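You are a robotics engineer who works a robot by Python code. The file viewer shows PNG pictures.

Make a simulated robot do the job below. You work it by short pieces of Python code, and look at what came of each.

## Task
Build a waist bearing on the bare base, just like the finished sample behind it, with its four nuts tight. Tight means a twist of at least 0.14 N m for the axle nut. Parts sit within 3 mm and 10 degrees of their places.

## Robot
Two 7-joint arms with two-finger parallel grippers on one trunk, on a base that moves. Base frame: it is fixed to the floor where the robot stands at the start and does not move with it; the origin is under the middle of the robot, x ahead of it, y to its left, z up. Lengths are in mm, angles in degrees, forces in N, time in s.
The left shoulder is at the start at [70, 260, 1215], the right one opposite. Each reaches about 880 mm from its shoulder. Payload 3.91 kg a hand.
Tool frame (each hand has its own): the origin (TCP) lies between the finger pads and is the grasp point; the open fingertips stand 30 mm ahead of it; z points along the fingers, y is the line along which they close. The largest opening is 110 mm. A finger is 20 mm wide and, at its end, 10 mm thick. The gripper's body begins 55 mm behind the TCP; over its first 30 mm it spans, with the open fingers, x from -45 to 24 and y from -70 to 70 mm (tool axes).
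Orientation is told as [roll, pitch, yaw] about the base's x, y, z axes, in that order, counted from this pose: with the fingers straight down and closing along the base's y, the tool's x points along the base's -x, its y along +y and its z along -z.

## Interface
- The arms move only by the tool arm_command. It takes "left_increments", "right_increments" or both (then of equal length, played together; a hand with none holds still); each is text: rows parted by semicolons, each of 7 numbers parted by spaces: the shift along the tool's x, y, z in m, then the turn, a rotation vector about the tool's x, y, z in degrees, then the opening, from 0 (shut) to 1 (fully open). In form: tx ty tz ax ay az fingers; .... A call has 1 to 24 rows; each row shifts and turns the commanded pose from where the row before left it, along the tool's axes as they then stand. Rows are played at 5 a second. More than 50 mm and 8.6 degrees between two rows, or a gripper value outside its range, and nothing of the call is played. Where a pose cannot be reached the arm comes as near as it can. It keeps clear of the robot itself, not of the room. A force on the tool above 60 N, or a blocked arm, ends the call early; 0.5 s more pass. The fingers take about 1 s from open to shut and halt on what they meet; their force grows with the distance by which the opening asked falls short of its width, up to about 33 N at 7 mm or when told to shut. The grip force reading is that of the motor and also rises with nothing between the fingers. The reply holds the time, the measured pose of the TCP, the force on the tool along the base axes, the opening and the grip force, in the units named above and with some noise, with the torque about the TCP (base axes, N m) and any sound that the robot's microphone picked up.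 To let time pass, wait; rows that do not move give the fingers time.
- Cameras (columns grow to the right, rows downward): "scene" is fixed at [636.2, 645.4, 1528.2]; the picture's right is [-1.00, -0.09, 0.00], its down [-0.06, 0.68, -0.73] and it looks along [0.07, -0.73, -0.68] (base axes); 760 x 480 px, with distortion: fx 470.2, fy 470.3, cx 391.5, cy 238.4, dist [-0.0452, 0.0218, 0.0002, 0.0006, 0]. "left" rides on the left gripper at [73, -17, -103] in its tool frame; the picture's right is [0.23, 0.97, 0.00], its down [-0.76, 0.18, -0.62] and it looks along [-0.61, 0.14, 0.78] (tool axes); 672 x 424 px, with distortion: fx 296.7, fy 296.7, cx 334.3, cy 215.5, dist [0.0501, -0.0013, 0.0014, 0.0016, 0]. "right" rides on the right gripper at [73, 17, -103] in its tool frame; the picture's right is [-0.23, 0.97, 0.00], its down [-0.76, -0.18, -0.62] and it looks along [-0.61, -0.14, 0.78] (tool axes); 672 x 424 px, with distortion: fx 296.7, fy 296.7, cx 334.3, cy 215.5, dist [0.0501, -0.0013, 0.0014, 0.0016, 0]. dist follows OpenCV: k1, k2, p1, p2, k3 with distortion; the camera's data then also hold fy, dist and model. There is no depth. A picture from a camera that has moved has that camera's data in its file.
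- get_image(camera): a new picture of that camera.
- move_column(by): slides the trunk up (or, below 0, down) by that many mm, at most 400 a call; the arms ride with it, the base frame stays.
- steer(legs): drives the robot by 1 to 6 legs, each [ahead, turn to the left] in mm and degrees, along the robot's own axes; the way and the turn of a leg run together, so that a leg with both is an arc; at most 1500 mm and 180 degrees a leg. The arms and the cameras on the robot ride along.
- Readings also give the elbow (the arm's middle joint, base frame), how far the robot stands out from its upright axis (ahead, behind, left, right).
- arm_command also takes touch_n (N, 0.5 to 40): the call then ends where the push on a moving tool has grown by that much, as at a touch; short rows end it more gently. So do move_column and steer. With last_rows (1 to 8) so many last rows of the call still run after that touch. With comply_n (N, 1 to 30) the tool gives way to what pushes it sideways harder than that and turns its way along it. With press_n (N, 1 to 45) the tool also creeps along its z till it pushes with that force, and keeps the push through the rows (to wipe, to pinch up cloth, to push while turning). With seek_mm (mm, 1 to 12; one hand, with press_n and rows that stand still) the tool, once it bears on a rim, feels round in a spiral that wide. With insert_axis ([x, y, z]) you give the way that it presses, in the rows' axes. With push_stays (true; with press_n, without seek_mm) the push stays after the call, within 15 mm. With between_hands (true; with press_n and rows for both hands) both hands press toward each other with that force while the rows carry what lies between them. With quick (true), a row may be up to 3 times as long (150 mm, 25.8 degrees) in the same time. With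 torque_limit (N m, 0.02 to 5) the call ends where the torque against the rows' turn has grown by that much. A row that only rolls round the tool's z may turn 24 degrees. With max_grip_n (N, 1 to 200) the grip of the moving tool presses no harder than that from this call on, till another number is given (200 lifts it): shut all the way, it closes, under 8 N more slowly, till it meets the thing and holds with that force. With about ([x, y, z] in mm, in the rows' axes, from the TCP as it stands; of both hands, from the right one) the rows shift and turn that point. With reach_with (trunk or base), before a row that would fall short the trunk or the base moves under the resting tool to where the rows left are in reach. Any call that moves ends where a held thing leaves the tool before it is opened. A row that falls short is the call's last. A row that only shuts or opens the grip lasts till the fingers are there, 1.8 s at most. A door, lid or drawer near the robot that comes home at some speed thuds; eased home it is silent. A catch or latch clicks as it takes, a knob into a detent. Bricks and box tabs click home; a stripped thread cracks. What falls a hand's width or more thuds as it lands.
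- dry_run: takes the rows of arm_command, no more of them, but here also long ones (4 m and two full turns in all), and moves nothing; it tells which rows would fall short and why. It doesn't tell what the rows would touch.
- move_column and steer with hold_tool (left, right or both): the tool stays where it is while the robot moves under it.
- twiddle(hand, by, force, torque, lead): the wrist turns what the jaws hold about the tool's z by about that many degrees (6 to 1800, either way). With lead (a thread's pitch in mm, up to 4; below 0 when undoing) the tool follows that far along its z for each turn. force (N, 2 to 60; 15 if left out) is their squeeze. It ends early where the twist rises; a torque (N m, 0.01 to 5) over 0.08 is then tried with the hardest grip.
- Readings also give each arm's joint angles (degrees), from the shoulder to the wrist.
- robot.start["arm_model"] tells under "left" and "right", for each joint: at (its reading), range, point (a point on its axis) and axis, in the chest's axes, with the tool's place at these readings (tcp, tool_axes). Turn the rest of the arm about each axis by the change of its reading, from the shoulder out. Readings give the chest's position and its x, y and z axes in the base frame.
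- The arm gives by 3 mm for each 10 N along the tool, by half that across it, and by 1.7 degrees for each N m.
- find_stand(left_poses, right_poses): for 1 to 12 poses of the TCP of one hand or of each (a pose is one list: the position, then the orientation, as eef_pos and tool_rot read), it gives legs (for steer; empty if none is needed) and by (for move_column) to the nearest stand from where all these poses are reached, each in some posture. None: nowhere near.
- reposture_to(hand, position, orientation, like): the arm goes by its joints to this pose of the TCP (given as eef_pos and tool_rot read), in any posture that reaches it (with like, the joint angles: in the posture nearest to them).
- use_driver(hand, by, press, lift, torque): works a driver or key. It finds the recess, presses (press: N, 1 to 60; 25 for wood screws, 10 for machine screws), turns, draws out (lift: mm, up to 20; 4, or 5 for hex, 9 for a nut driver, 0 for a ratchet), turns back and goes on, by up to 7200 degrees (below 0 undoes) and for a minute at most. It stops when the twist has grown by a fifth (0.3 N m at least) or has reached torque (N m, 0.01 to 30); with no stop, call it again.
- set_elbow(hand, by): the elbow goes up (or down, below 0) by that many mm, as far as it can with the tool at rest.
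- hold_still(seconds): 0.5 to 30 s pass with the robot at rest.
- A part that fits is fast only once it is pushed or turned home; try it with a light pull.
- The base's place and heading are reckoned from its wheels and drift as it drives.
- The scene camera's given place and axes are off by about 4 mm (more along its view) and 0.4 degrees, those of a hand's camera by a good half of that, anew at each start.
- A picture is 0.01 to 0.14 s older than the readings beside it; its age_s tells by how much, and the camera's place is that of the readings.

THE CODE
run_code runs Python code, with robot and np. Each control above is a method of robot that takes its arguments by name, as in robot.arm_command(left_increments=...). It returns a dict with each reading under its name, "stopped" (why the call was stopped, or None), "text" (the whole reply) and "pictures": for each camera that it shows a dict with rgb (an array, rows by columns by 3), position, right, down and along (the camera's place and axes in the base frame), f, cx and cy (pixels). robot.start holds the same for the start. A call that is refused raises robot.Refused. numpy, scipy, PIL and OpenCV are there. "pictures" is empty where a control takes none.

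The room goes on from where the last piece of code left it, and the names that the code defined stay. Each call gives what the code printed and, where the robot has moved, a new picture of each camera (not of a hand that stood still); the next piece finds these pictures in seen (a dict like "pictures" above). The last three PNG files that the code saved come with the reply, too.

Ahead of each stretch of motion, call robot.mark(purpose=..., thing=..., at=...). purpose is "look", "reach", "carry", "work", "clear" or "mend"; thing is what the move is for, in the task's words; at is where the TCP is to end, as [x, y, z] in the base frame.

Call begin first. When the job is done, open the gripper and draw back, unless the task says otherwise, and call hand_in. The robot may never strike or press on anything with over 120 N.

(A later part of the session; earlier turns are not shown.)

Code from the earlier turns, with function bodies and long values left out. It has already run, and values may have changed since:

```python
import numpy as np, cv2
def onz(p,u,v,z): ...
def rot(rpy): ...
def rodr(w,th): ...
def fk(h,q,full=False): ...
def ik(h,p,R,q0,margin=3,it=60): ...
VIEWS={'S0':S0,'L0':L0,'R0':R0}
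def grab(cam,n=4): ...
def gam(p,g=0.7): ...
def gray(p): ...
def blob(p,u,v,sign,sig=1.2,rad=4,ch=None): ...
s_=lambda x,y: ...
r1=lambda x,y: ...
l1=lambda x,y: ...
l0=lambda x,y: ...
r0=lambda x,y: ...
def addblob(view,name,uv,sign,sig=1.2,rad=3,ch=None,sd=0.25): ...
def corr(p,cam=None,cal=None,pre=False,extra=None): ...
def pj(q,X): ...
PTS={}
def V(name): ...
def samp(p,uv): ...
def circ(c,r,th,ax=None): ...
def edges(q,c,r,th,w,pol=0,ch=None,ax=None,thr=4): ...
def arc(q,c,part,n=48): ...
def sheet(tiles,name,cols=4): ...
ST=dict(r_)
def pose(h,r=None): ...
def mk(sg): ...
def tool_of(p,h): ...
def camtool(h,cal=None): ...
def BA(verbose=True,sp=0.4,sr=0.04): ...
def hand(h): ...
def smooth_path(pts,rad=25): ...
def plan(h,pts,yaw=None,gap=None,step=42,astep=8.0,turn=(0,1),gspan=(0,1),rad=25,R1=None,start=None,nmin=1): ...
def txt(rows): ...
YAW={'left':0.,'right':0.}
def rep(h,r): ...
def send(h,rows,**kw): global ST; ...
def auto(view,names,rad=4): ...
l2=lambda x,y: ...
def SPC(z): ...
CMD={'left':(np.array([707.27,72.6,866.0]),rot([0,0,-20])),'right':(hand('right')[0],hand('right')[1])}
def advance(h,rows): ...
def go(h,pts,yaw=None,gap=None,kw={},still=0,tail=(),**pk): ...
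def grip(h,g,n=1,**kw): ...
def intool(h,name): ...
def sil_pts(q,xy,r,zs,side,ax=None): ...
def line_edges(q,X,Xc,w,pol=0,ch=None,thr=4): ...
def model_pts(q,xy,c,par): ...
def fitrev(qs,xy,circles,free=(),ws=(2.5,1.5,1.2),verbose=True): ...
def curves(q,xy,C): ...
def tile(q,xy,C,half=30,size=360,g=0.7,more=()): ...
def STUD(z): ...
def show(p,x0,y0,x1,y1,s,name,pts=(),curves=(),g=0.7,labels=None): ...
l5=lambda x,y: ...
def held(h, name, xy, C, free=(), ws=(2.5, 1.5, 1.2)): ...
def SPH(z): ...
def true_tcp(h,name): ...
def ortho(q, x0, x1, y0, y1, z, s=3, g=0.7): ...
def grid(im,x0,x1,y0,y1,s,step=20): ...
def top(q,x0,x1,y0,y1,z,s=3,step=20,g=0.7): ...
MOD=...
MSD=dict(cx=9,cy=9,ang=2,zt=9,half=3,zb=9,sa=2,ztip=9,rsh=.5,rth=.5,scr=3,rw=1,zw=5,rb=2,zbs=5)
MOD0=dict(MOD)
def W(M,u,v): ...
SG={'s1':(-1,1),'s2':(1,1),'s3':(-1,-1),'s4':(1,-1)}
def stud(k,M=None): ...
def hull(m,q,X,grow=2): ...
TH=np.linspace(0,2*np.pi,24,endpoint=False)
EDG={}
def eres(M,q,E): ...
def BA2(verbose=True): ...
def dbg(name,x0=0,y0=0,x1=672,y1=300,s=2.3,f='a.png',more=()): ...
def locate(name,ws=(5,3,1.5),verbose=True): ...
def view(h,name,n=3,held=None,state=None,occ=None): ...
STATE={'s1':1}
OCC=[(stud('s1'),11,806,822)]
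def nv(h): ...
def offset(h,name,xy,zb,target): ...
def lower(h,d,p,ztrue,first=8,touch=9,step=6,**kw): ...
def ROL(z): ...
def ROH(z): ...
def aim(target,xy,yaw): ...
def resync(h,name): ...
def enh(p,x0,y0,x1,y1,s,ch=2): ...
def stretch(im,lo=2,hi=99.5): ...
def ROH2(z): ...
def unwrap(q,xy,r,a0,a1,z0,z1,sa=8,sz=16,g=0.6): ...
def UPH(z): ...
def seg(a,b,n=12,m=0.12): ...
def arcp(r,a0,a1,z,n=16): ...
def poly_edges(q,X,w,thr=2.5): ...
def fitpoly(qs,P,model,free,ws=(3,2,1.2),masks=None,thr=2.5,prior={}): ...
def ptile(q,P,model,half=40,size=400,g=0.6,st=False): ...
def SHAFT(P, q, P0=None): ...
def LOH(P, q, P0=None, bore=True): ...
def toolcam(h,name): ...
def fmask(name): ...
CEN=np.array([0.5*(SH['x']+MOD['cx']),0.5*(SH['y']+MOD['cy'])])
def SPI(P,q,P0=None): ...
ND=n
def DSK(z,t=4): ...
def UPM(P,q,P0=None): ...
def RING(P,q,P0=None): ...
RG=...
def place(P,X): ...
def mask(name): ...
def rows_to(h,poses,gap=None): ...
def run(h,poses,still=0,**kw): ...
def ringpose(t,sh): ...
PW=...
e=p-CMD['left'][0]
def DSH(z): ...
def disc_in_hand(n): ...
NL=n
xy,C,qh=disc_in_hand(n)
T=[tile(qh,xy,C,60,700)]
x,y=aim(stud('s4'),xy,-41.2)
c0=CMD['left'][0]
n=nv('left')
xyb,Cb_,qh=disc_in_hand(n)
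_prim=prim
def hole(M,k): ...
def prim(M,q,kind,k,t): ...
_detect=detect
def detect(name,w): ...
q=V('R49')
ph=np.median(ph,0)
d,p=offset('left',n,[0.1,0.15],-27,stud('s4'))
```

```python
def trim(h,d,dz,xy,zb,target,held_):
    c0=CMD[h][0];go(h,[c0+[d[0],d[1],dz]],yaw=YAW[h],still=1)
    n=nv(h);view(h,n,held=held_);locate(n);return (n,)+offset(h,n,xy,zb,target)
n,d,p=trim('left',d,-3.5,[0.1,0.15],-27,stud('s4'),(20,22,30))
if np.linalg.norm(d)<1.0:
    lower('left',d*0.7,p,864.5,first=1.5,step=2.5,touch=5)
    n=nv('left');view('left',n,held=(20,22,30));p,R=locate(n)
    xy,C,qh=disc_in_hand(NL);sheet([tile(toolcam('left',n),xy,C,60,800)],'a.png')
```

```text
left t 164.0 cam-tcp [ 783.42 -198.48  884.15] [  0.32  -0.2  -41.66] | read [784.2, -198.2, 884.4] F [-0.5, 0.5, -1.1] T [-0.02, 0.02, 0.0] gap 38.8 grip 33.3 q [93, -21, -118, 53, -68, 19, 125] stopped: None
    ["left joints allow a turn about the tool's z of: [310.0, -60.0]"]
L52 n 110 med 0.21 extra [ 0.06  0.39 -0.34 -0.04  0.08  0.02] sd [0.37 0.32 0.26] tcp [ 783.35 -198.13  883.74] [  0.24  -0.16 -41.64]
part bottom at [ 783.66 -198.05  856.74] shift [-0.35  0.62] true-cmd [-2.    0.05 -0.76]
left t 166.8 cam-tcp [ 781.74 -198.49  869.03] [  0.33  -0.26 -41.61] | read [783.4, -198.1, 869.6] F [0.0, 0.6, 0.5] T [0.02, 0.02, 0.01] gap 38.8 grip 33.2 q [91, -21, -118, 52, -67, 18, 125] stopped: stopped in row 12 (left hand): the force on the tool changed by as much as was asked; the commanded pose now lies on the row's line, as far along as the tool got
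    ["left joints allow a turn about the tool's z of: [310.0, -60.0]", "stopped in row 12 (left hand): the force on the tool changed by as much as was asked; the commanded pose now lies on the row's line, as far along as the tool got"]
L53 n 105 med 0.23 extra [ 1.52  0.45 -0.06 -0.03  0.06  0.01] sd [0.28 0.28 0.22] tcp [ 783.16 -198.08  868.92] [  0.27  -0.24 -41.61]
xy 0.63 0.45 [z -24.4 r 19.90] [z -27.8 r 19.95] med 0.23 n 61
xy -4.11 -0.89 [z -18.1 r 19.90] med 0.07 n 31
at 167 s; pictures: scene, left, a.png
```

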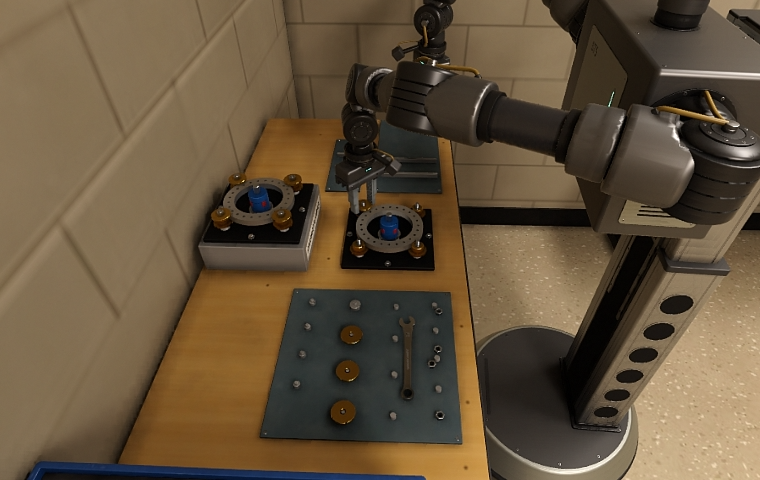

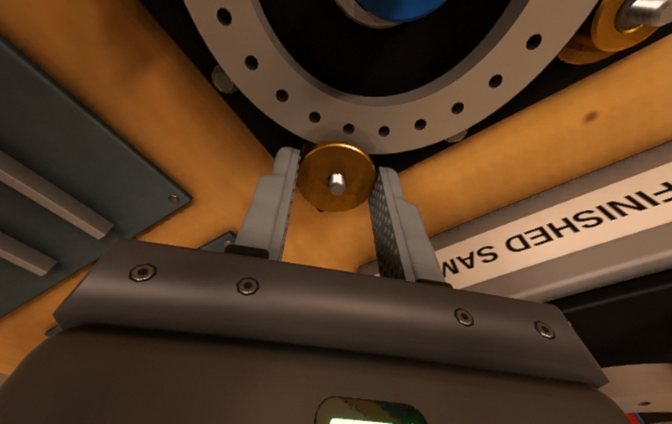

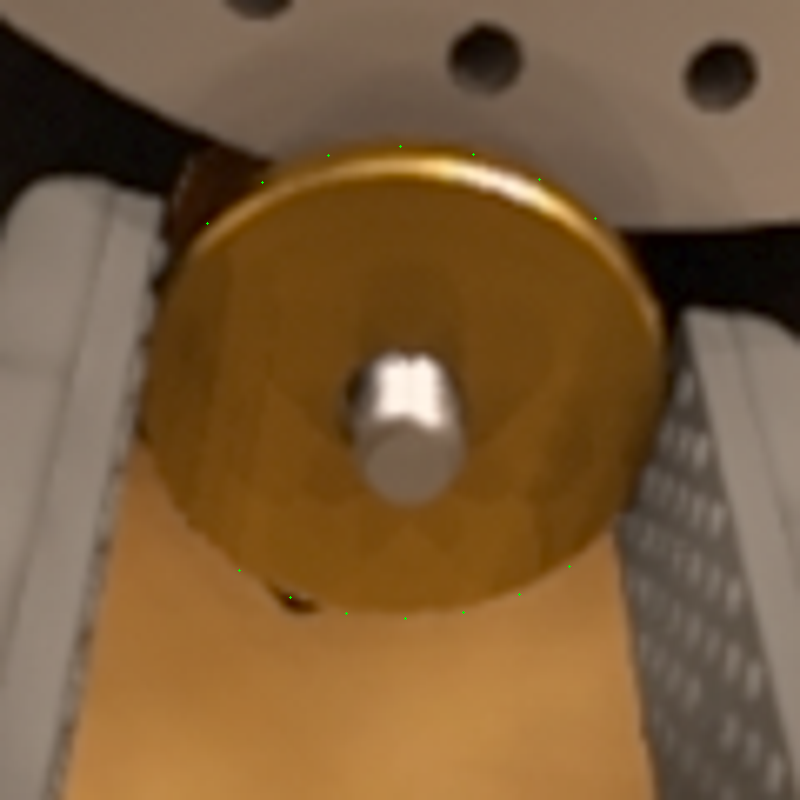

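```python
STATE['s4']=3;OCC.append((stud('s4'),20.5,840,846))
CMD['left']=(np.array([784.6,-197.8,869.7]),rot([0,0,-41.2]))
def fetch_disc(k,yw,name,last,to,prev_yaw_turn=(0.15,0.85)):
    x,y=PTS[k][:2];c0=CMD['left'][0]
    robot.mark(purpose='clear',thing=last,at=[c0[0],c0[1],905])
    grip('left',49)
    robot.mark(purpose='reach',thing=name,at=[x,y,842])
    go('left',[[c0[0],c0[1],918],[x,y,905],[x,y,860]],yaw=yw,turn=prev_yaw_turn,rad=22,still=1)
    n=nv('left');q=view('left',n);p,R=true_tcp('left',n)
    xy,C=fitrev([q],[x,y],DSK(818.4),free=[],ws=(5,3,1.5));T=[tile(q,xy,C,60,500)]
    c0=CMD['left'][0];t=c0+np.r_[(xy-p[:2])*0.85,841.8-p[2]];assert np.linalg.norm(xy-p[:2])<4
    go('left',[t],step=10,still=1,tail=[0])
    n=nv('left');view('left',n,held=(20,22,30));zt=818.4-true_tcp('left',n)[0][2]
    xy,C,qh=held('left',n,[0,0],DSH(zt),free=[],ws=(5,3,1.5));T.append(tile(qh,xy,C,60,500))
    assert 38<ST['left_finger_gap']<41
    x,y=aim(stud(to),xy,yw);c0=CMD['left'][0]
    robot.mark(purpose='carry',thing=name+' onto its axle',at=[x,y,869])
    go('left',[[c0[0],c0[1],910],[x,y+5,920 if to=='s3' else 908],[x,y,887]],yaw=yw,still=2,rad=20)
    n=nv('left');view('left',n,held=(20,22,30));locate(n);dbg(n)
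    T.append(tile(toolcam('left',n),xy,C,60,500));sheet(T,'b.png',3)
    d,p=offset('left',n,xy,zt-4,stud(to));return n,xy,zt,C,d,p
n,xy,zt,C,d,p=fetch_disc('dp2',-41.2,'second top disc','first top disc','s1')
```

```text
left t 167.4 cam-tcp [ 783.12 -198.09  868.75] [  0.29  -0.21 -41.63] | read [782.3, -198.0, 869.1] F [0.0, -1.6, -0.2] T [0.01, 0.0, -0.01] gap 49.0 grip 0.1 q [91, -21, -118, 52, -67, 18, 125] stopped: None
    ["left joints allow a turn about the tool's z of: [310.0, -60.0]"]
left t 170.9 cam-tcp [758.41 144.02 858.48] [  0.25  -0.16 -41.62] | read [759.8, 144.6, 860.2] F [-0.3, 1.1, 0.2] T [0.01, 0.02, 0.0] gap 49.0 grip 0.0 q [95, 31, -118, 99, -64, 0, 116] stopped: None
    ["left joints allow a turn about the tool's z of: [290.0, -60.0]"]
xy 758.78 143.76 [z 818.0 r 19.90] [z 814.8 r 19.90] med 0.15 n 72
left t 172.5 cam-tcp [758.21 143.35 842.17] [  0.29  -0.22 -41.67] | read [757.9, 143.2, 842.1] F [-0.9, -0.3, 0.5] T [0.01, -0.03, -0.01] gap 39.1 grip 32.8 q [93, 30, -119, 98, -63, -1, 115] stopped: None
    ["left joints allow a turn about the tool's z of: [290.0, -60.0]"]
xy 0.36 0.32 [z -24.1 r 19.90] [z -27.1 r 19.95] med 0.17 n 60
left t 175.4 cam-tcp [648.46 -80.65 885.23] [  0.34  -0.18 -41.59] | read [648.8, -79.9, 886.3] F [-0.5, -0.2, -0.7] T [0.03, 0.0, 0.04] gap 39.1 grip 33.1 q [94, 2, -110, 110, -71, -3, 155] stopped: None
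    ["left joints allow a turn about the tool's z of: [340.0, -20.0]"]
L56 n 73 med 0.07 extra [ 0.12 -0.04 -0.05  0.01  0.01 -0.03] sd [0.33 0.33 0.36] tcp [648.54 -80.7  885.16] [  0.34  -0.16 -41.62]
part bottom at [649.19 -80.64 857.43] shift [ 0.9  -0.24] true-cmd [-1.07  0.17 -1.84]
at 175 s; pictures: scene, left, a.png, b.png
```

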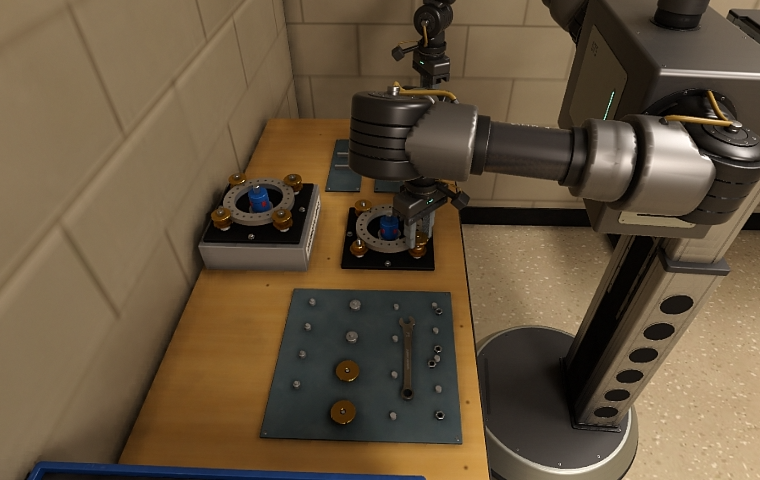

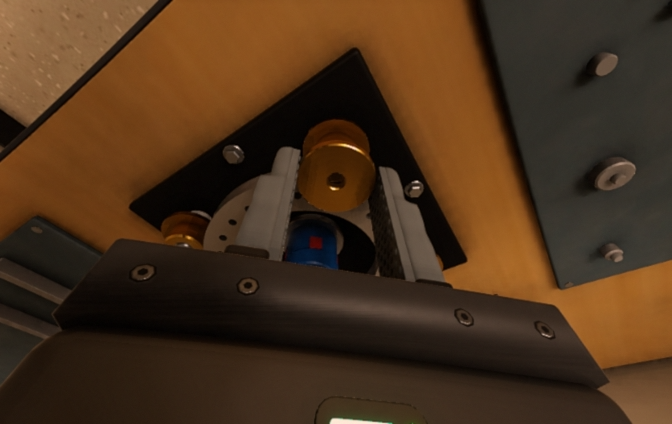

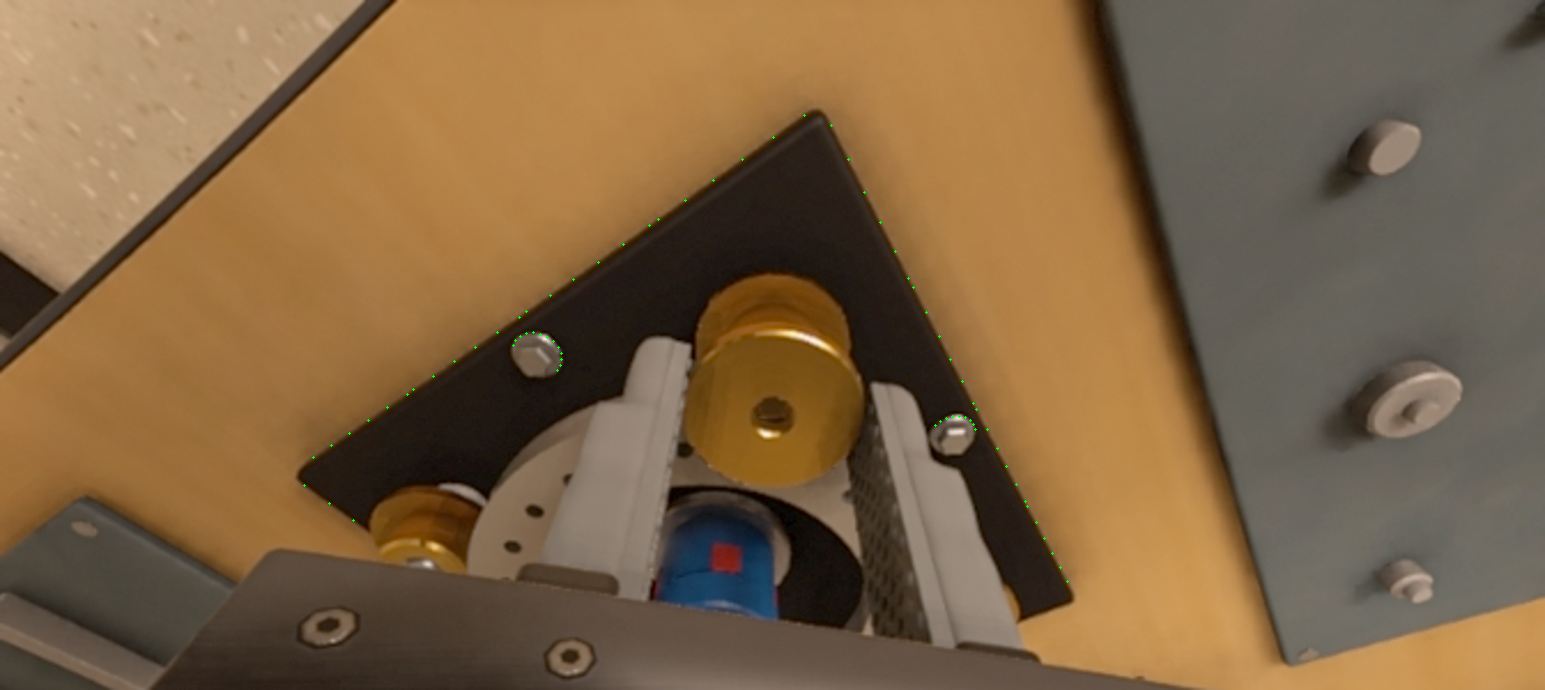

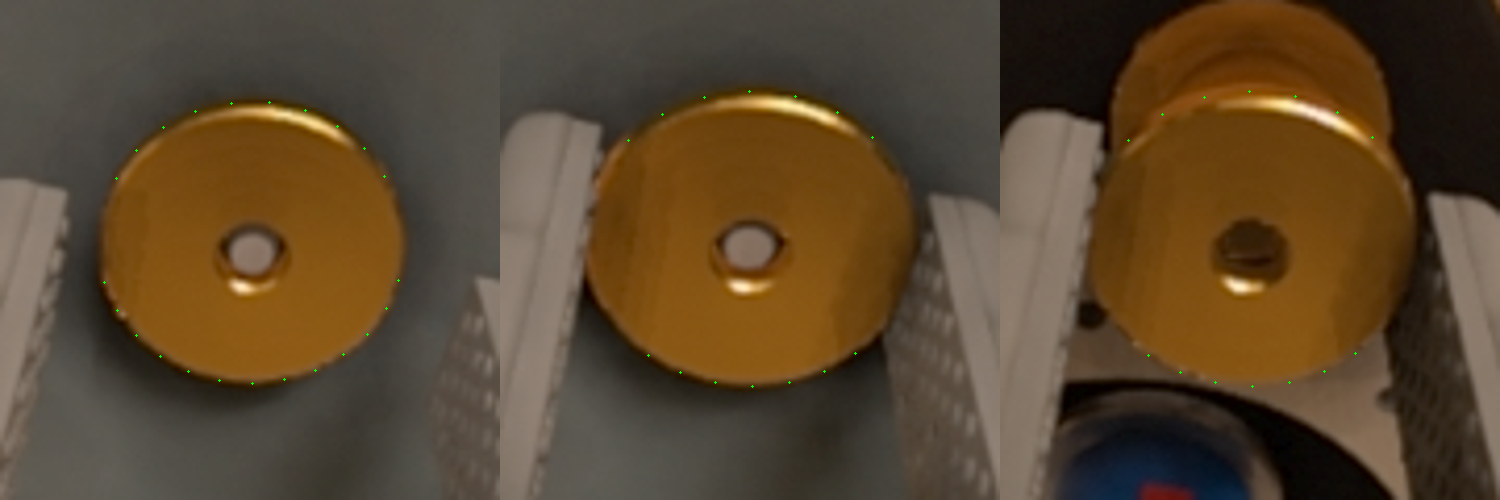

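```python
def seat_disc(d,p,to):
    c0=CMD['left'][0];ez=p[2]-c0[2];t=c0[:2]+d
    r=lower('left',d,p,865.5,first=2.2,step=2.5,touch=5)
    n=nv('left');view('left',n,held=(20,22,30));p,R=locate(n)
    CMD['left']=(np.r_[t,p[2]-ez*0.6],rot([0,0,YAW['left']]))
    sheet([tile(toolcam('left',n),xy,C,60,800)],'a.png');print('tcp-stud',p[:2]-stud(to))
    return n,p
n,p=seat_disc(np.array([0.95,-0.35]),p,'s1')
```

```text
left t 178.2 cam-tcp [650.14 -81.49 869.  ] [  0.32  -0.08 -41.7 ] | read [650.3, -80.0, 868.8] F [-0.4, 0.6, -0.3] T [0.0, 0.01, 0.0] gap 39.1 grip 33.2 q [92, 2, -111, 108, -70, -4, 154] stopped: stopped in row 11 (left hand): the force on the tool changed by as much as was asked; the commanded pose now lies on the row's line, as far along as the tool got
    ["left joints allow a turn about the tool's z of: [330.0, -20.0]", "stopped in row 11 (left hand): the force on the tool changed by as much as was asked; the commanded pose now lies on the row's line, as far along as the tool got"]
L57 n 66 med 0.06 extra [-0.03  0.47 -0.12  0.   -0.    0.06] sd [0.31 0.33 0.41] tcp [650.15 -80.95 868.88] [  0.32  -0.08 -41.64]
tcp-stud [ 0.1 -0.1]
at 178 s; pictures: scene, left, a.png
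```

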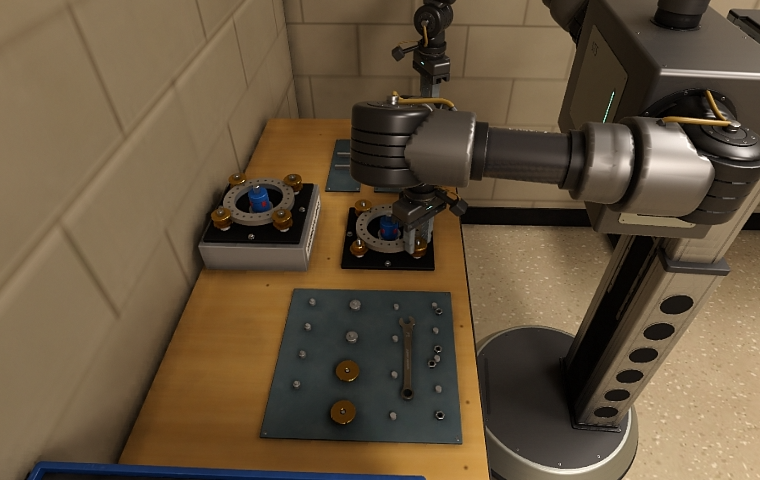

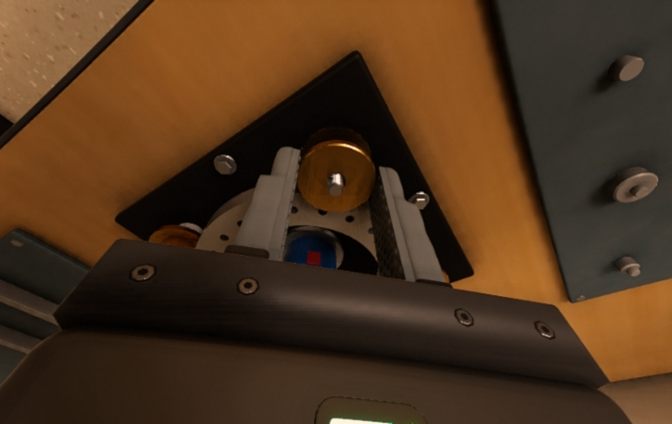

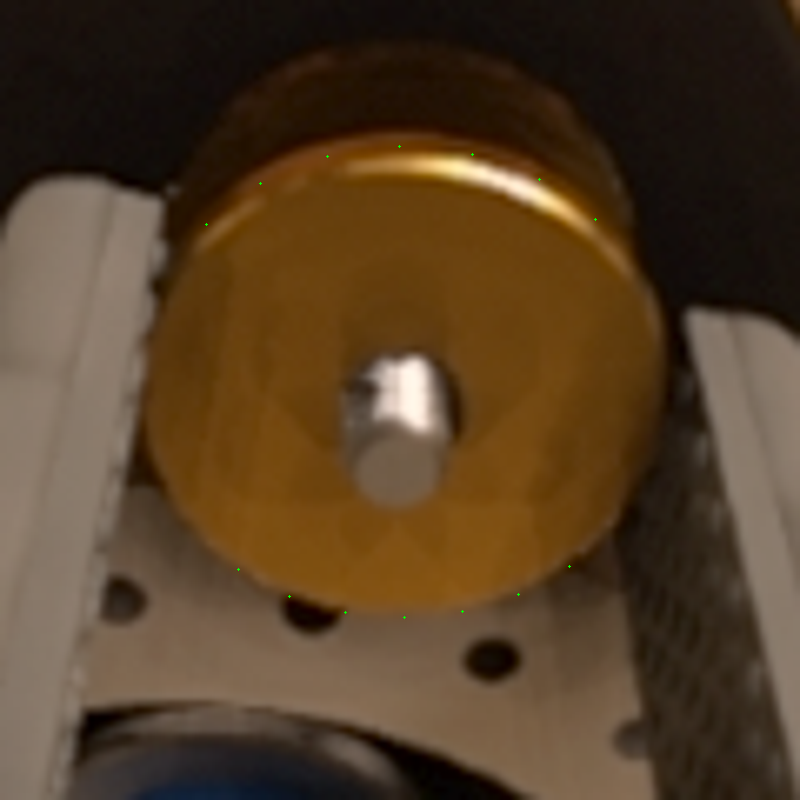

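```python
STATE['s1']=3;OCC.append((stud('s1'),20.5,840,846))
n,xy,zt,C,d,p=fetch_disc('dp3',-131.2,'third top disc','second top disc','s3',(0.12,0.9))
```

```text
left t 178.7 cam-tcp [650.39 -80.46 868.75] [  0.33  -0.12 -41.56] | read [650.3, -80.6, 870.0] F [0.5, -0.2, 0.3] T [-0.01, 0.0, -0.05] gap 49.0 grip 0.0 q [92, 2, -111, 108, -70, -4, 154] stopped: None
    ["left joints allow a turn about the tool's z of: [330.0, -20.0]"]
left t 183.4 cam-tcp [753.45 217.6  859.77] [   0.16    0.14 -131.45] | read [753.4, 219.5, 859.9] F [-0.2, 0.3, 0.5] T [0.0, 0.0, 0.01] gap 49.0 grip 0.1 q [98, 39, -124, 99, -60, 1, 17] stopped: None
    ["left joints allow a turn about the tool's z of: [190.0, -160.0]"]
xy 752.38 217.77 [z 818.0 r 19.90] [z 814.8 r 19.90] med 0.19 n 71
left t 184.9 cam-tcp [753.5  217.78 841.74] [   0.05    0.22 -131.54] | read [752.7, 218.5, 842.8] F [-0.4, -0.4, 0.1] T [0.0, 0.02, -0.01] gap 39.0 grip 33.1 q [95, 39, -124, 98, -59, 0, 16] stopped: None
    ["left joints allow a turn about the tool's z of: [190.0, -160.0]"]
xy 1.03 0.15 [z -24.3 r 19.90] [z -27.3 r 19.95] med 0.23 n 60
left t 189.0 cam-tcp [ 657.05 -205.5   886.24] [   0.13    0.16 -131.53] | read [657.1, -204.6, 886.5] F [-0.4, -0.6, -0.7] T [0.0, 0.02, 0.01] gap 39.0 grip 33.1 q [94, -17, -110, 86, -69, 5, 62] stopped: None
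    ["left joints allow a turn about the tool's z of: [240.0, -110.0]"]
L60 n 110 med 0.20 extra [ 2.22  1.11 -0.14 -0.    0.2  -0.03] sd [0.47 0.24 0.24] tcp [ 658.86 -204.37  886.22] [  -0.02    0.02 -131.56]
part bottom at [ 658.29 -205.23  858.35] shift [ 0.14 -0.53] true-cmd [-0.13  0.51 -0.78]
at 189 s; pictures: scene, left, a.png, b.png
```

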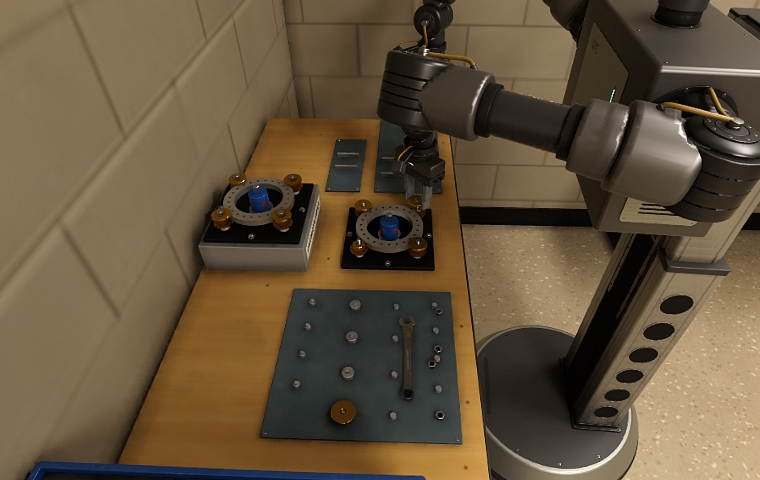

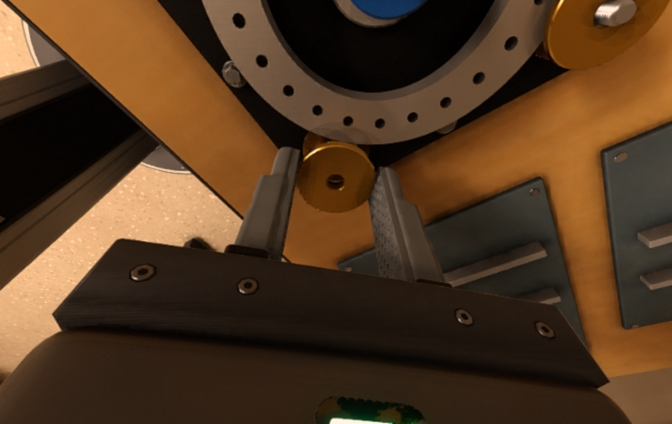

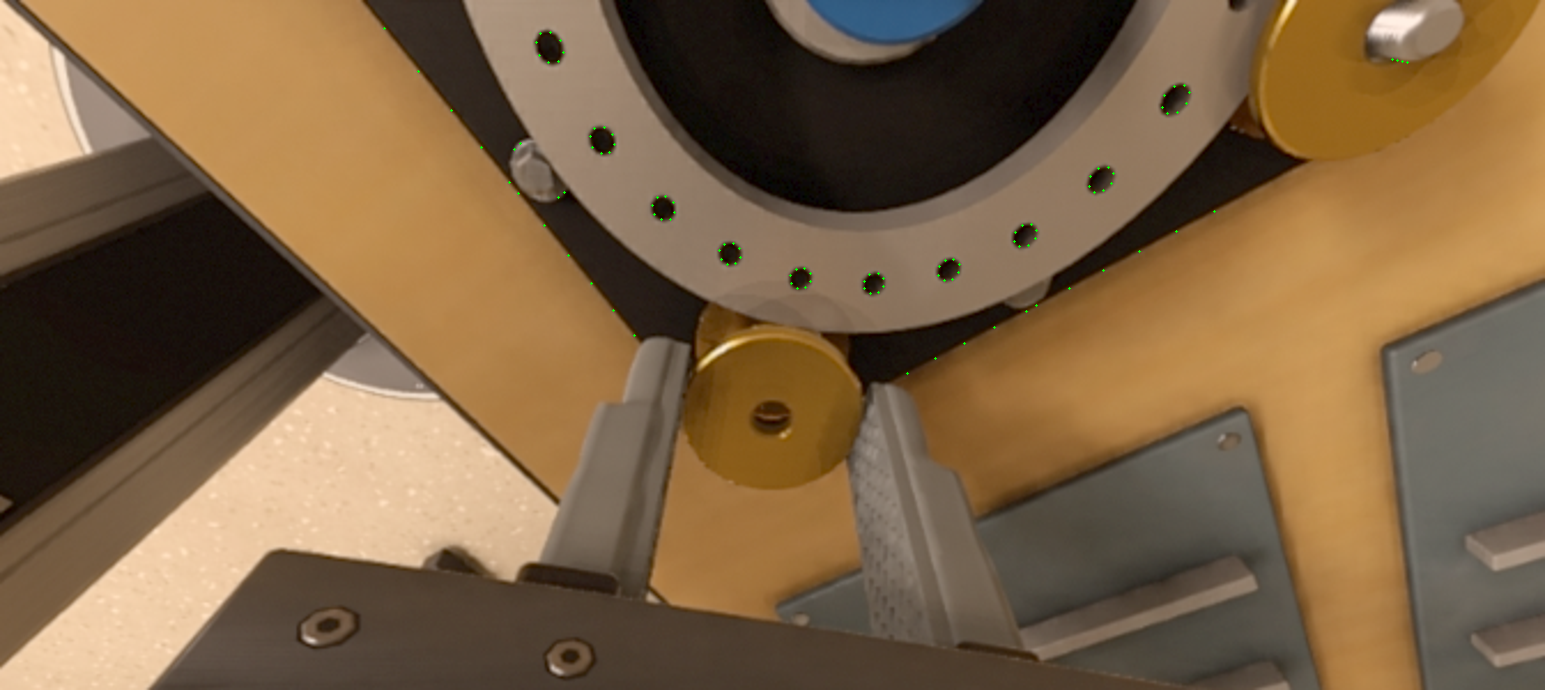

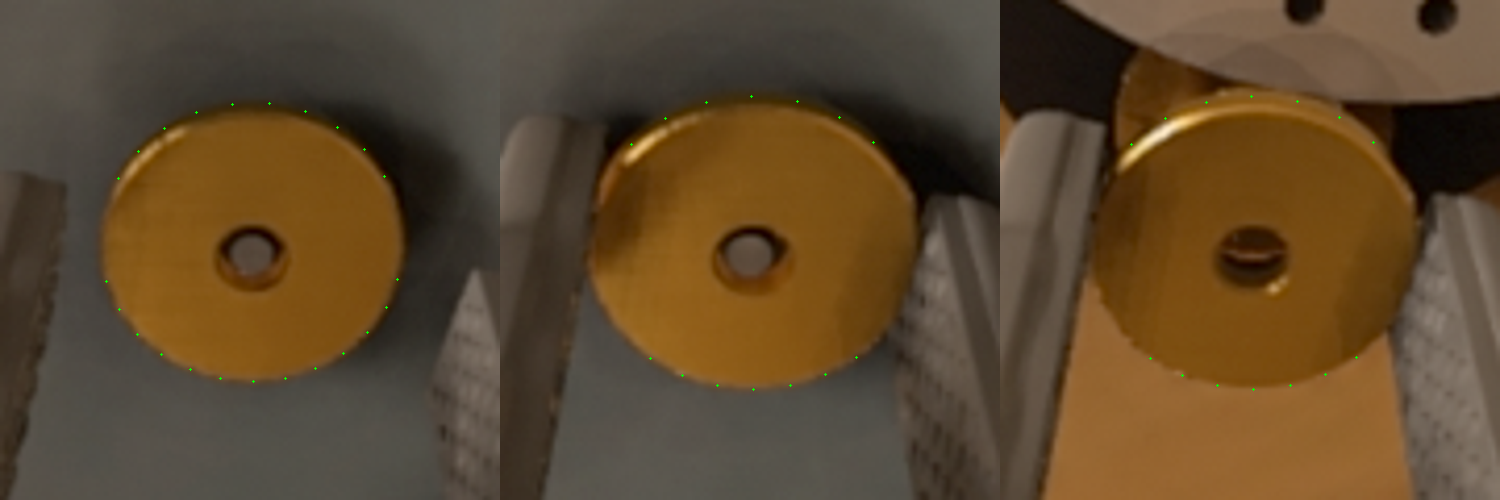

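```python
for v in('R49','L51','L52','L53','L56','L57',n): detect(v,2)
BA2(False);print({k:round(v,2) for k,v in MOD.items()})
locate(n);dbg(n,150,0,600,200,3.4)
d,p=offset('left',n,xy+[-0.25,0],zt-4,stud('s3'))
for v,k in(('L53','s4'),('L57','s1')): print(true_tcp('left',v)[0][:2]-stud(k))
```

```text
{'cx': 716.65, 'cy': -139.11, 'ang': 3.82, 'zt': 806.79, 'half': 99.46, 'zb': 800.19, 'sa': 62.59, 'ztip': 853.4, 'rsh': 6.17, 'rth': 4.12, 'scr': 90.03, 'rw': 6.84, 'zw': 809.38, 'rb': 25.66, 'zbs': 814.16, 'rcx': 715.92, 'rcy': -139.8, 'rz': 839.56, 'rph': 4.56, 'rR': 63.49, 'rh': 2.49}
L60 n 110 med 0.08 extra [ 1.53  1.09 -0.02 -0.    0.05 -0.  ] sd [0.34 0.23 0.18] tcp [ 658.48 -204.41  886.25] [   0.1     0.12 -131.53]
part bottom at [ 658.15 -205.09  858.38] shift [ 0.22 -0.64] true-cmd [-0.51  0.47 -0.75]
[-0.3 -0.8]
[ 0.1 -0.1]
at 189 s; pictures: a.png
```

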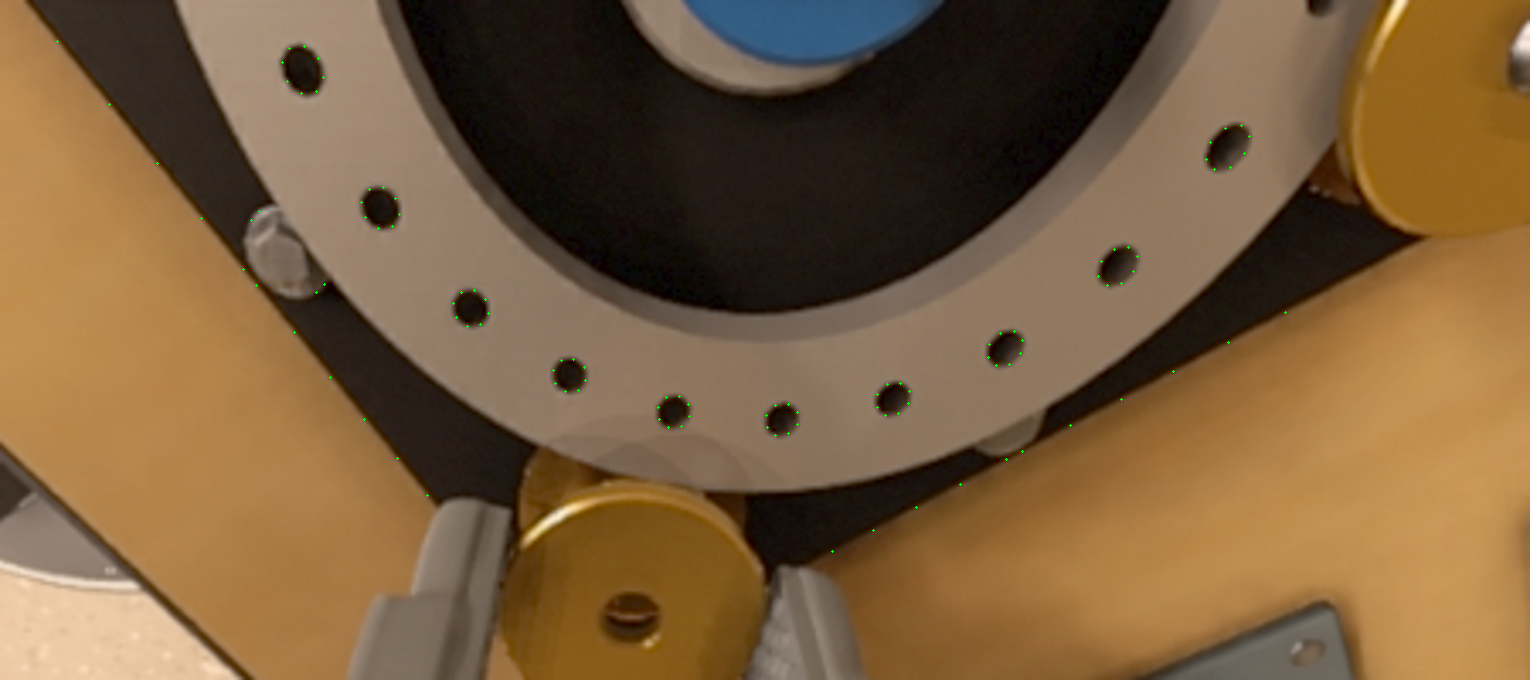

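```python
n,p=seat_disc(d*0.85,p,'s3')
```

```text
left t 191.9 cam-tcp [ 658.37 -206.92  868.98] [   0.17    0.21 -131.6 ] | read [659.2, -206.0, 869.2] F [0.1, 0.3, 0.7] T [-0.01, -0.01, 0.03] gap 39.0 grip 32.6 q [92, -17, -112, 85, -68, 4, 61] stopped: stopped in row 12 (left hand): the force on the tool changed by as much as was asked; the commanded pose now lies on the row's line, as far along as the tool got
    ["left joints allow a turn about the tool's z of: [240.0, -110.0]", "stopped in row 12 (left hand): the force on the tool changed by as much as was asked; the commanded pose now lies on the row's line, as far along as the tool got"]
L61 n 100 med 0.09 extra [0.1  1.68 0.32 0.02 0.1  0.06] sd [0.34 0.21 0.16] tcp [ 658.35 -205.25  869.35] [   0.08    0.16 -131.55]
tcp-stud [-0.   0.5]
at 192 s; pictures: scene, left, a.png
```

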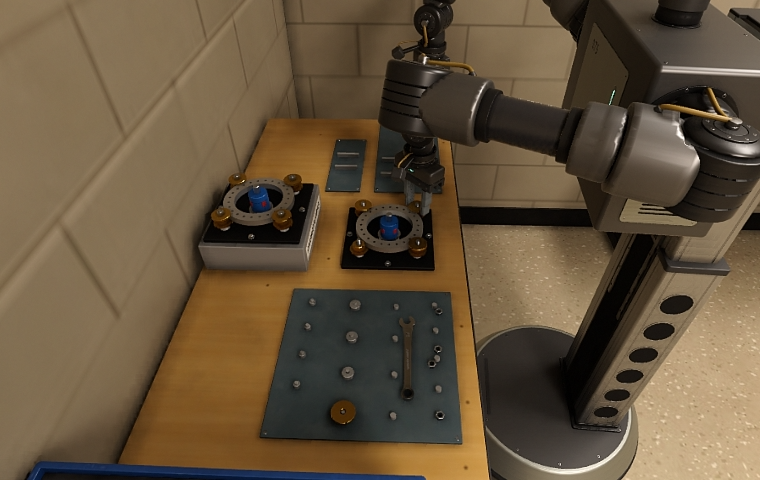

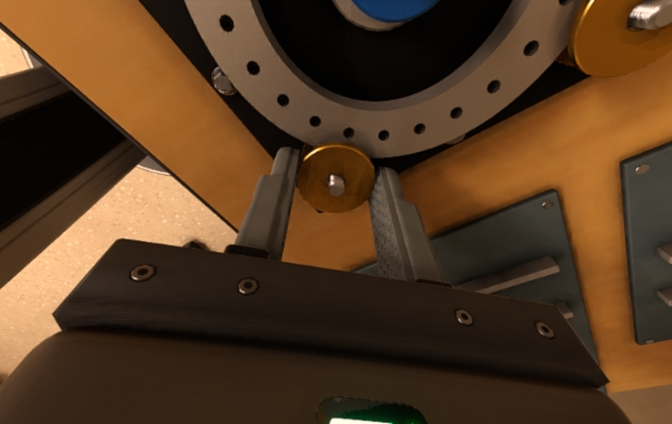

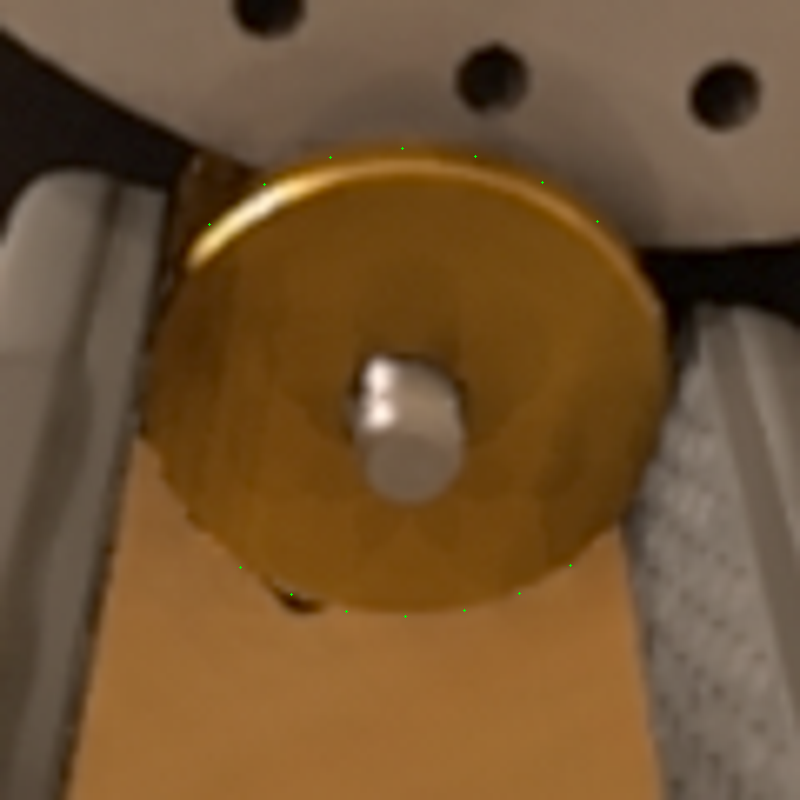

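```python
STATE['s3']=3;OCC.append((stud('s3'),20.5,840,846))
n,xy,zt,C,d,p=fetch_disc('dp4',-131.2,'fourth top disc','third top disc','s2',(0.12,0.9))
```

```text
left t 192.6 cam-tcp [ 657.57 -204.95  868.63] [   0.03    0.22 -131.44] | read [657.6, -205.3, 869.9] F [0.4, 0.8, 0.7] T [0.01, 0.02, -0.04] gap 49.0 grip 0.1 q [92, -17, -112, 85, -68, 4, 61] stopped: None
    ["left joints allow a turn about the tool's z of: [240.0, -110.0]"]
left t 197.4 cam-tcp [748.98 294.04 860.87] [   0.07    0.11 -131.55] | read [749.6, 295.8, 861.5] F [-1.0, 0.2, 0.7] T [0.0, -0.01, -0.02] gap 49.0 grip 0.1 q [97, 48, -123, 96, -62, 2, 5] stopped: None
    ["left joints allow a turn about the tool's z of: [180.0, -170.0]"]
xy 747.50 294.10 [z 818.0 r 19.90] [z 814.8 r 19.90] med 0.12 n 60
left t 199.1 cam-tcp [746.39 292.29 840.55] [  -0.04    0.27 -131.58] | read [748.3, 293.3, 841.0] F [-1.2, 0.0, 0.1] T [-0.02, 0.02, 0.03] gap 39.0 grip 33.3 q [96, 47, -125, 95, -59, 1, 5] stopped: None
    ["left joints allow a turn about the tool's z of: [180.0, -170.0]"]
xy -0.45 0.01 [z -22.8 r 19.90] [z -25.8 r 19.95] med 0.10 n 41
left t 203.0 cam-tcp [772.68 -73.17 888.48] [   0.19    0.22 -131.54] | read [774.0, -74.1, 889.0] F [-0.2, -0.1, -0.3] T [-0.04, 0.02, 0.0] gap 39.0 grip 33.1 q [95, 1, -114, 82, -68, 8, 40] stopped: None
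    ["left joints allow a turn about the tool's z of: [230.0, -140.0]"]
L64 n 72 med 0.07 extra [ 1.16 -0.03 -0.25  0.01 -0.01  0.01] sd [0.34 0.35 0.37] tcp [773.86 -73.18 888.21] [   0.18    0.24 -131.54]
part bottom at [774.31 -72.82 861.83] shift [0.63 0.33] true-cmd [-0.77 -0.35  1.21]
at 203 s; pictures: scene, left, a.png, b.png
```

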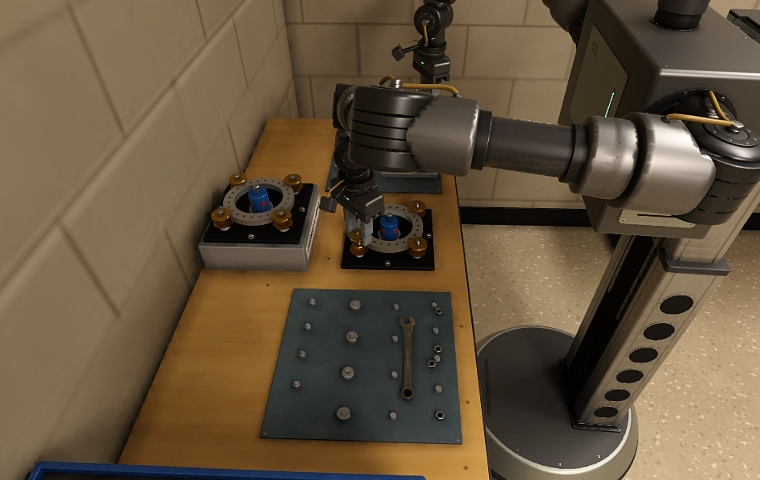

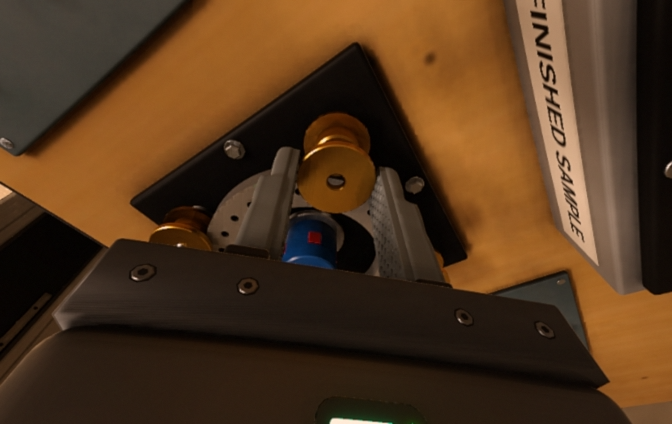

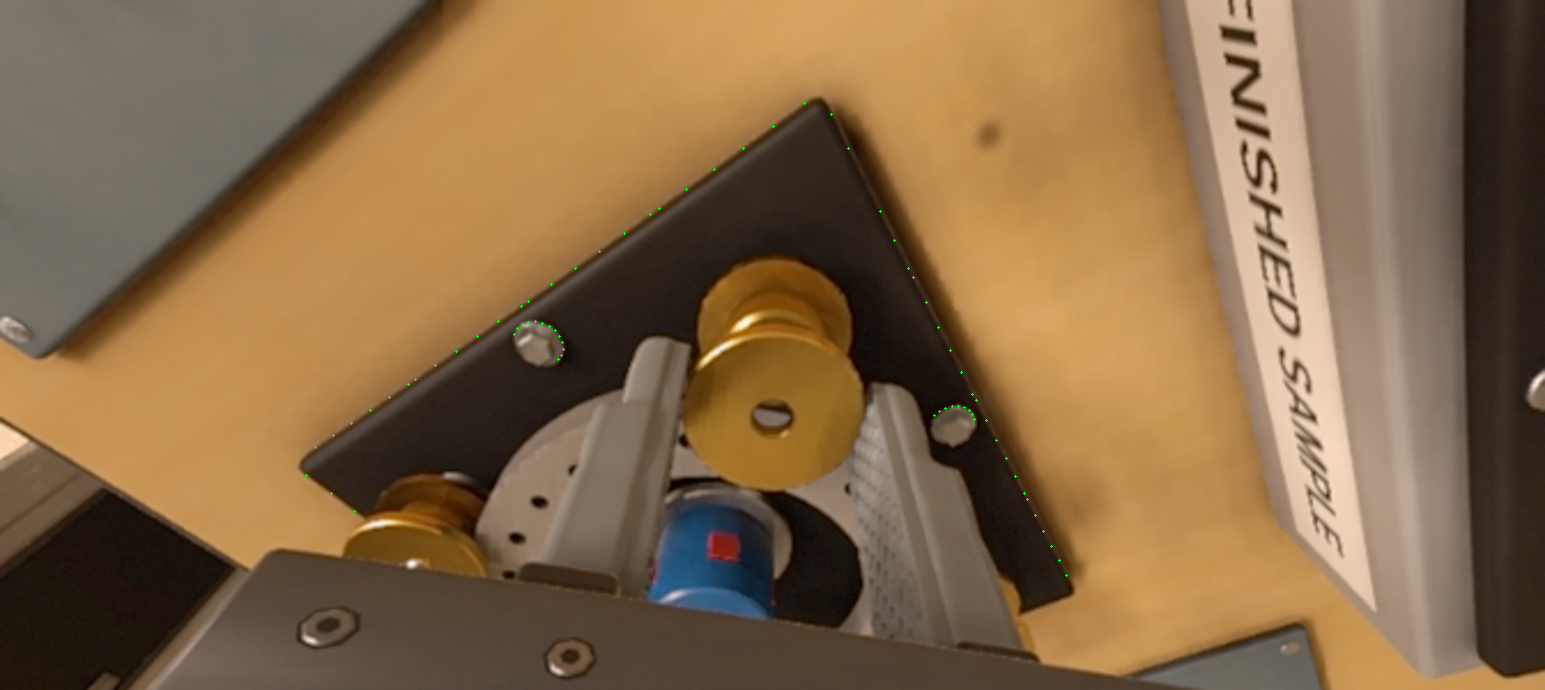

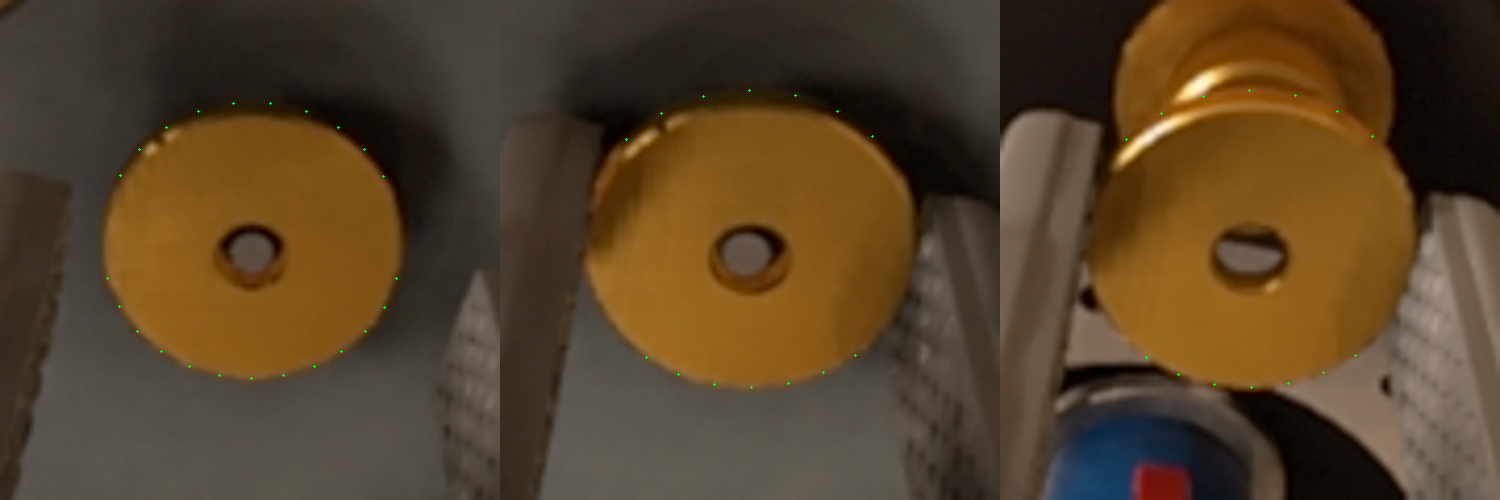

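```python
d,p=offset('left',n,[-0.25,0.1],zt-4,stud('s2'))
n,p=seat_disc(d*0.85,p,'s2')
STATE['s2']=3;OCC.append((stud('s2'),20.5,840,846))
sheet([top(V(v),575,630,140,205,811,9,10,g=.6) for v in('L0','L7','S0')]+[top(V(v),575,630,35,100,811,9,10,g=.6) for v in('L0','R49','R39')],'b.png',3)
sheet([top(V(v),570,625,250,315,811,9,10,g=.6) for v in('L0','S0','R0')]+[show(V('L7'),0,70,110,163,5.3,None,g=.55)],'c.png',2)
```

```text
part bottom at [774.24 -73.03 861.83] shift [0.7  0.54] true-cmd [-0.77 -0.35  1.21]
left t 206.3 cam-tcp [774.7  -72.06 868.43] [   0.14    0.24 -131.57] | read [775.2, -72.1, 868.6] F [0.0, 0.5, 0.9] T [-0.02, -0.01, 0.0] gap 39.0 grip 32.5 q [93, 0, -114, 80, -66, 7, 39] stopped: stopped in row 14 (left hand): the force on the tool changed by as much as was asked; the commanded pose now lies on the row's line, as far along as the tool got
    ["left joints allow a turn about the tool's z of: [230.0, -140.0]", "stopped in row 14 (left hand): the force on the tool changed by as much as was asked; the commanded pose now lies on the row's line, as far along as the tool got"]
L65 n 73 med 0.12 extra [ 0.59 -0.67  0.29 -0.02 -0.03  0.03] sd [0.36 0.33 0.34] tcp [775.37 -72.78 868.73] [   0.17    0.25 -131.54]
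tcp-stud [ 0.4 -0.3]
at 206 s; pictures: scene, left, a.png, b.png, c.png
```

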